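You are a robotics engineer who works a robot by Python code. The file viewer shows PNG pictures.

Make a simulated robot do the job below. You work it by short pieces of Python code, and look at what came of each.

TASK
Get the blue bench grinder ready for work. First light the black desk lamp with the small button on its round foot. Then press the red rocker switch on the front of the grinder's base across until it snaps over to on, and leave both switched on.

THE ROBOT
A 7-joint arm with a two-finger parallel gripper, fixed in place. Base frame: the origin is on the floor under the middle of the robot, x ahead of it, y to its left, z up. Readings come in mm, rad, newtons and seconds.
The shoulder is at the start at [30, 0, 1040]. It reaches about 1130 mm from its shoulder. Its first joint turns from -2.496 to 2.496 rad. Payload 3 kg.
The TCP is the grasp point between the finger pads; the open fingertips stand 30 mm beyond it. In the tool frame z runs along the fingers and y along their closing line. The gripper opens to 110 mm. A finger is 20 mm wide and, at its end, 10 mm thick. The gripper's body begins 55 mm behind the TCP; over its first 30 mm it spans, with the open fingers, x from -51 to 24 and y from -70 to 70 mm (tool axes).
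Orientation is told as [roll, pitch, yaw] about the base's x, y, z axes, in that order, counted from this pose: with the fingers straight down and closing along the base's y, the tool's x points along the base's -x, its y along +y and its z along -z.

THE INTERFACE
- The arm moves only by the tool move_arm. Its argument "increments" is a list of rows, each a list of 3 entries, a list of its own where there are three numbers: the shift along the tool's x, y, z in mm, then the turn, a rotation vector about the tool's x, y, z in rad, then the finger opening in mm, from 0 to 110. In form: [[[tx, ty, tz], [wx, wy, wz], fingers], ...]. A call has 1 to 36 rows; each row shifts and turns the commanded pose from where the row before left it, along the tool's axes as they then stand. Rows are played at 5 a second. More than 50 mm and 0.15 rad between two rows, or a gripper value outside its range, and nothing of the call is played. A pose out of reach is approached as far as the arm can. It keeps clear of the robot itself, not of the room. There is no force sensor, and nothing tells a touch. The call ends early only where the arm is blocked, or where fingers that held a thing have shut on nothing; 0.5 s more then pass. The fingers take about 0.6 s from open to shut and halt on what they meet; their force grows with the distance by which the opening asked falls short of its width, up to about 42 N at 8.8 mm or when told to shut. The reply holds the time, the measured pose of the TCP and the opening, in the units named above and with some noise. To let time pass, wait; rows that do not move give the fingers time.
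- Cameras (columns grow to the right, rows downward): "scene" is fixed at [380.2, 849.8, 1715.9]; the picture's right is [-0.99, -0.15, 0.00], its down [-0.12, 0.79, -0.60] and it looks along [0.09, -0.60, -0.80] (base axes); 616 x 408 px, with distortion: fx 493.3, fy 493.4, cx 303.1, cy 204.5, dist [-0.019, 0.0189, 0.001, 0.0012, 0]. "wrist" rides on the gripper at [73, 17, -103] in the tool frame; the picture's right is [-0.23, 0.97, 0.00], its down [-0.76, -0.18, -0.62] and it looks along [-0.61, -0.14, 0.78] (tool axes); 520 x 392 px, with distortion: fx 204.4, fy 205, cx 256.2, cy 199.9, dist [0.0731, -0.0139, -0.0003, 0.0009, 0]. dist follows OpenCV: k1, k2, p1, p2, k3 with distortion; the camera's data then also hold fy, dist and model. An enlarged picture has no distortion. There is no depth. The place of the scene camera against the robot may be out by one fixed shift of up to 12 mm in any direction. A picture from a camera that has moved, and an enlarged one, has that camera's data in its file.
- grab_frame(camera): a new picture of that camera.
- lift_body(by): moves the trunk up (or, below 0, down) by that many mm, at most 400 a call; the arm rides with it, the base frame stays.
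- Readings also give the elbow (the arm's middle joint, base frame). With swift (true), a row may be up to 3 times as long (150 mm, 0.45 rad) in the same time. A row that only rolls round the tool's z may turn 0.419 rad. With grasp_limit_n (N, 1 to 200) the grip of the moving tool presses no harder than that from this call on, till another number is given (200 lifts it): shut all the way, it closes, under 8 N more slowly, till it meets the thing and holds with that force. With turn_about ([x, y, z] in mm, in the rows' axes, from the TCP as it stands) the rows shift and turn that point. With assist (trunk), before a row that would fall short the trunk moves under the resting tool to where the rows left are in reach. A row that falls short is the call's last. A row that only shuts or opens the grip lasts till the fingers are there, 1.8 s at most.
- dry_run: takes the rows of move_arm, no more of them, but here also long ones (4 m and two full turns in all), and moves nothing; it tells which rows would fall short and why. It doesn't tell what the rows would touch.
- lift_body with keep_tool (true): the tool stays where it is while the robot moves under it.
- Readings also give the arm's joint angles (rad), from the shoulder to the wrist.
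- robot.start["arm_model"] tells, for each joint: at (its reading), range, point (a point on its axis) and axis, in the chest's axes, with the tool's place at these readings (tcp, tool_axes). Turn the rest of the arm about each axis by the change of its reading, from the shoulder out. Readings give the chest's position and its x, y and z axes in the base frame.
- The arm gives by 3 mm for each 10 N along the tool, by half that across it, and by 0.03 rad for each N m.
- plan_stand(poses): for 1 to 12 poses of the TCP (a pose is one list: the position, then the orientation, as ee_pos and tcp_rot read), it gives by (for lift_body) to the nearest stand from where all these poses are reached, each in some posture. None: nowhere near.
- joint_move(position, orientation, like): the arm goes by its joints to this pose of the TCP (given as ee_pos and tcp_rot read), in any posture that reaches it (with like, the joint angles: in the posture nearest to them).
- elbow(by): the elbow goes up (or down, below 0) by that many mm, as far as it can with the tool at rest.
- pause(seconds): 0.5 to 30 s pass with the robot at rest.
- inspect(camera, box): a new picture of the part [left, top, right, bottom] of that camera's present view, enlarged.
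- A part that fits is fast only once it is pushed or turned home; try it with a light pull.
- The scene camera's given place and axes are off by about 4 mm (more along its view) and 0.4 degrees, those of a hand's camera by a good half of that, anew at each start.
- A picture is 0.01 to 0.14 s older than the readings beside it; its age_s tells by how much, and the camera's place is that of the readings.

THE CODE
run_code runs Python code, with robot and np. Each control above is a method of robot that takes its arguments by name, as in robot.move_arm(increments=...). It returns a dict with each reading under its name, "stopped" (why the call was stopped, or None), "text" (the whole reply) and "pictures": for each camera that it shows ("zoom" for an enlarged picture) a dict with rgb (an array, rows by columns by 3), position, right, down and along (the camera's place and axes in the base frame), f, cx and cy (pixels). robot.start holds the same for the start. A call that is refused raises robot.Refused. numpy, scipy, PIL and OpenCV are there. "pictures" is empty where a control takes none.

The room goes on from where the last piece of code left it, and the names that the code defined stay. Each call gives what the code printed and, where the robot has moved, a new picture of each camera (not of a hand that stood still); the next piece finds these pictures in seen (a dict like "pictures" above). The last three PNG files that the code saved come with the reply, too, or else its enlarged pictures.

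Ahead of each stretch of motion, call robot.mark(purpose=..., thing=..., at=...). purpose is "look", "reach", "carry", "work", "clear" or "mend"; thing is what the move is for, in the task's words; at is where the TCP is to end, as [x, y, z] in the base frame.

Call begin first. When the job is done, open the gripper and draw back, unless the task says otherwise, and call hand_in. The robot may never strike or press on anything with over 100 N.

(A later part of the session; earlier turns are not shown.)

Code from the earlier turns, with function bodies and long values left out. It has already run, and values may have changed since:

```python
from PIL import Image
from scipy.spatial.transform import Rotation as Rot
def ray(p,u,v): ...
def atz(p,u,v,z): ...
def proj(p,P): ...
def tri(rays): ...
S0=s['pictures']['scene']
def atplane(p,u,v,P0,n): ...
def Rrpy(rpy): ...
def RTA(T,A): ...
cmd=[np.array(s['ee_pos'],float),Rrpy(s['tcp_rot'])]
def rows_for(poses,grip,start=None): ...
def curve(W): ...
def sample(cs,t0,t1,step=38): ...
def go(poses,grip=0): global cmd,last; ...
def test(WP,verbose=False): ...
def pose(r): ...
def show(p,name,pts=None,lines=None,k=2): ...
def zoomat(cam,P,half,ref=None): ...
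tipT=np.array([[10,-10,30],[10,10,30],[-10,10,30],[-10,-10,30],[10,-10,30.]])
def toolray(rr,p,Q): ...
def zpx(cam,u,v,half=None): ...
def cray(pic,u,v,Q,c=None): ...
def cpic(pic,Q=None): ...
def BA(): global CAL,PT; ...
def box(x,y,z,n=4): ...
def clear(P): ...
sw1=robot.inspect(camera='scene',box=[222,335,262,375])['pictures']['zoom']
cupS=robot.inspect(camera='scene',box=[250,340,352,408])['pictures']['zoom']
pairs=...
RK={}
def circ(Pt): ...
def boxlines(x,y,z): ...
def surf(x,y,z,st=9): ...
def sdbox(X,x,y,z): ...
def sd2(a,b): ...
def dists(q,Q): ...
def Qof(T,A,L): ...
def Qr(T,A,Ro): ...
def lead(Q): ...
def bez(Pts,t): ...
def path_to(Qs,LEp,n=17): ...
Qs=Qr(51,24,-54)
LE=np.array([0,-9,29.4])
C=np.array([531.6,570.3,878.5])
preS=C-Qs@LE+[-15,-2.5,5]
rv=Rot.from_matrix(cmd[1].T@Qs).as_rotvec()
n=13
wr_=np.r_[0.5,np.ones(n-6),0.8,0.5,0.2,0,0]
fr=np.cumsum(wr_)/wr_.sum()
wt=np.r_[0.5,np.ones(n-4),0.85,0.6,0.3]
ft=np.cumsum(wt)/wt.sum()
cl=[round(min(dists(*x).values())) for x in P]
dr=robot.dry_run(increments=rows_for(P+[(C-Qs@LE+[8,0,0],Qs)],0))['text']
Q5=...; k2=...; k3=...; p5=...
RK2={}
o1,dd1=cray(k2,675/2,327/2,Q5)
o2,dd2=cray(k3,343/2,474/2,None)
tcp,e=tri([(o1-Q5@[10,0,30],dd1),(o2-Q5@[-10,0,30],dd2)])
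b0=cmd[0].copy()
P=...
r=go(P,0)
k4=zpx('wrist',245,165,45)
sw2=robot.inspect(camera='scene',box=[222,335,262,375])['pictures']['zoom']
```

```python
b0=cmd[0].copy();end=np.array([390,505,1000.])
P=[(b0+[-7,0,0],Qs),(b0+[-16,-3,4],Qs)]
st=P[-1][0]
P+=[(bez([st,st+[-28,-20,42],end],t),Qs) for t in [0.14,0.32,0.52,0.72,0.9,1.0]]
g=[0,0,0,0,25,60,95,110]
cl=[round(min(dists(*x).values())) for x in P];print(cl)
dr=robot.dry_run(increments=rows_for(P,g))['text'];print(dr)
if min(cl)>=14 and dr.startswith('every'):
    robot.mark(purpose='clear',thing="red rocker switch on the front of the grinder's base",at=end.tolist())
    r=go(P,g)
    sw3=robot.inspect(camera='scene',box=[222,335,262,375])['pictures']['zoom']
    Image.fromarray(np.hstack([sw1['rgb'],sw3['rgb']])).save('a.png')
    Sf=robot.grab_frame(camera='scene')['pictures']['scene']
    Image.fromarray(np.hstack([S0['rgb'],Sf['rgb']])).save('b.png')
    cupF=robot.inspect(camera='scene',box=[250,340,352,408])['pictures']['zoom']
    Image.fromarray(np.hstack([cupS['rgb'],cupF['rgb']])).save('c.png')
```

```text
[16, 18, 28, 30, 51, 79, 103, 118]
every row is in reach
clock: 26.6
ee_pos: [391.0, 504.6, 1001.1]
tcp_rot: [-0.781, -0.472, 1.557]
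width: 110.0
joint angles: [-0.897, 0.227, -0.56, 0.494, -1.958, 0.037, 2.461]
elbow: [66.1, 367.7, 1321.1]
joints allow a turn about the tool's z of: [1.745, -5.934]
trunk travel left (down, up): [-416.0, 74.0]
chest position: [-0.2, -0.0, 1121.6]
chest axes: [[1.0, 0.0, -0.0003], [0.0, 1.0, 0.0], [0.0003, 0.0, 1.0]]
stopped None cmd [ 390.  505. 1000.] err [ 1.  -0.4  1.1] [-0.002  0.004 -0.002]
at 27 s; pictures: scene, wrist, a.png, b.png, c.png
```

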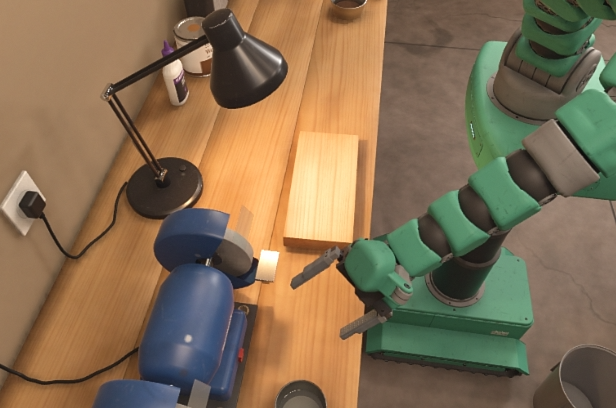

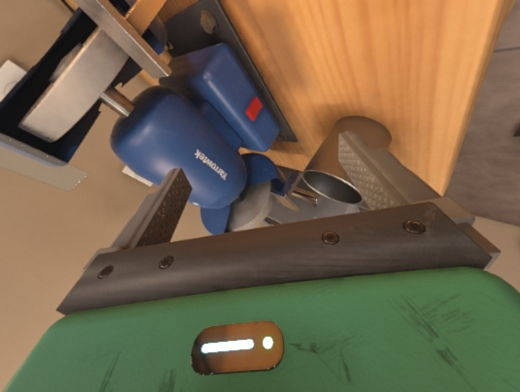

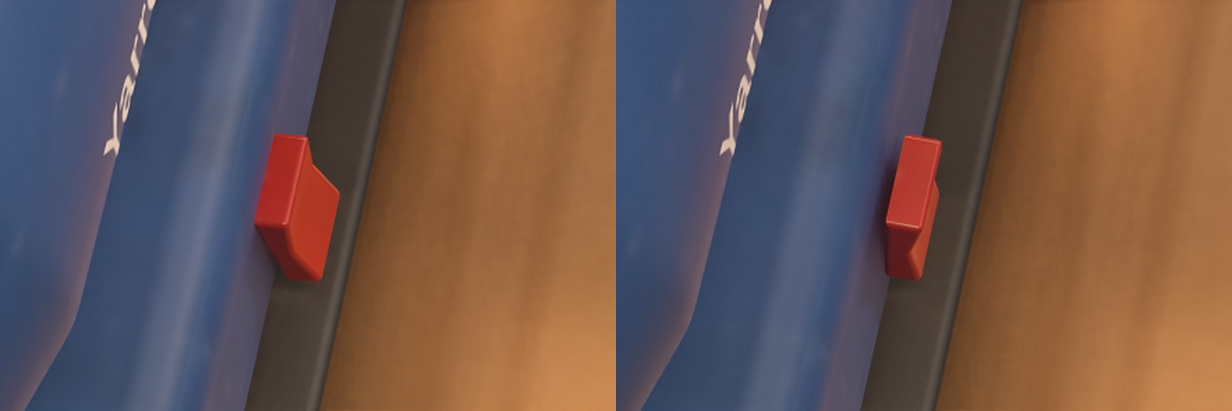

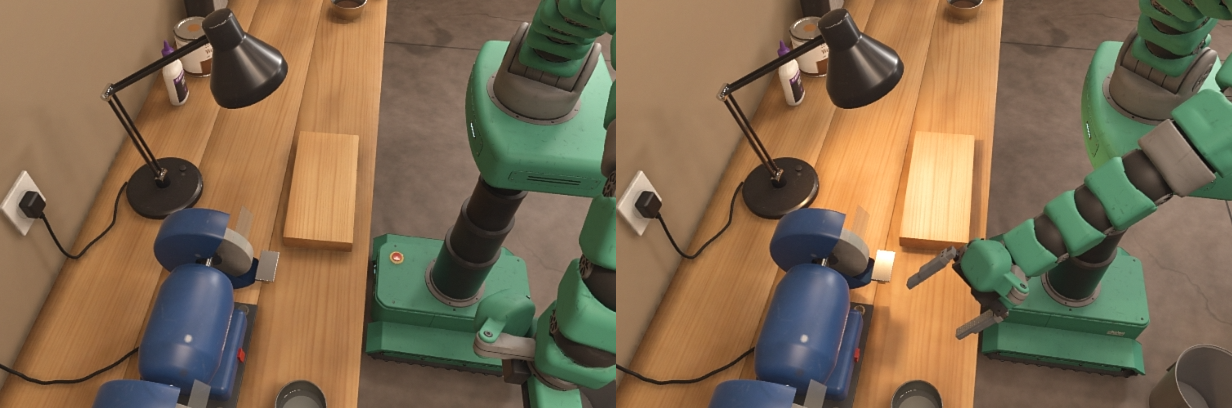

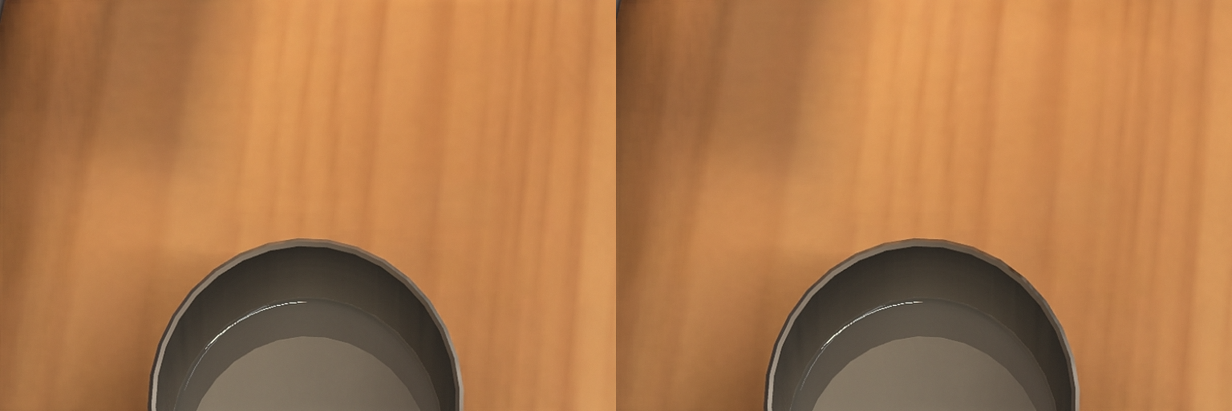

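```python
import time
ims=[]
for i in range(3):
    ims.append(robot.inspect(camera='wrist',box=[10,25,165,145])['pictures']['zoom']['rgb']);time.sleep(0.3)
Image.fromarray(np.hstack(ims)).save('a.png')
```

```text
at 30 s; pictures: a.png
```

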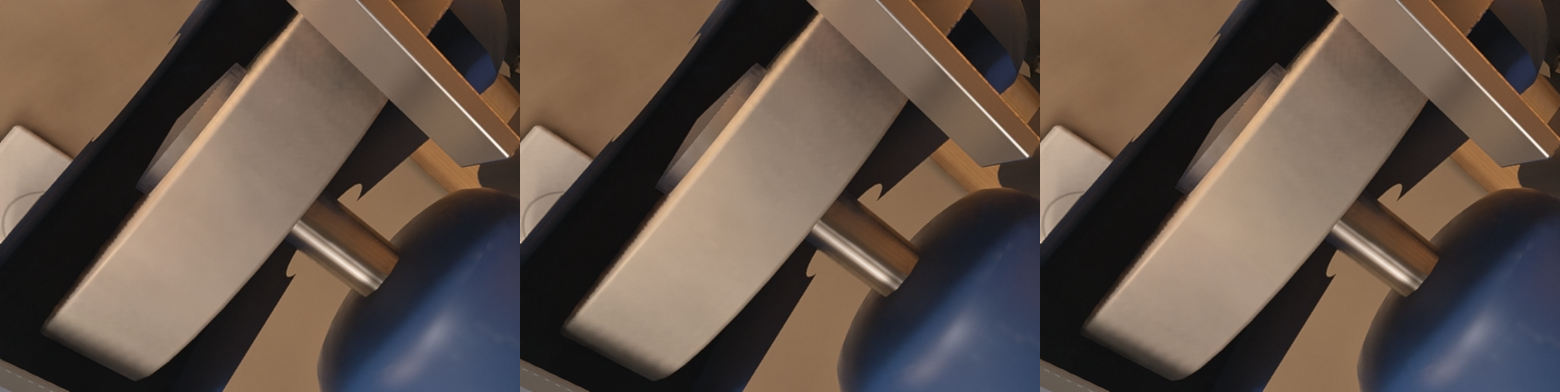

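Request:
hand_in()

```text
Handed in.
```

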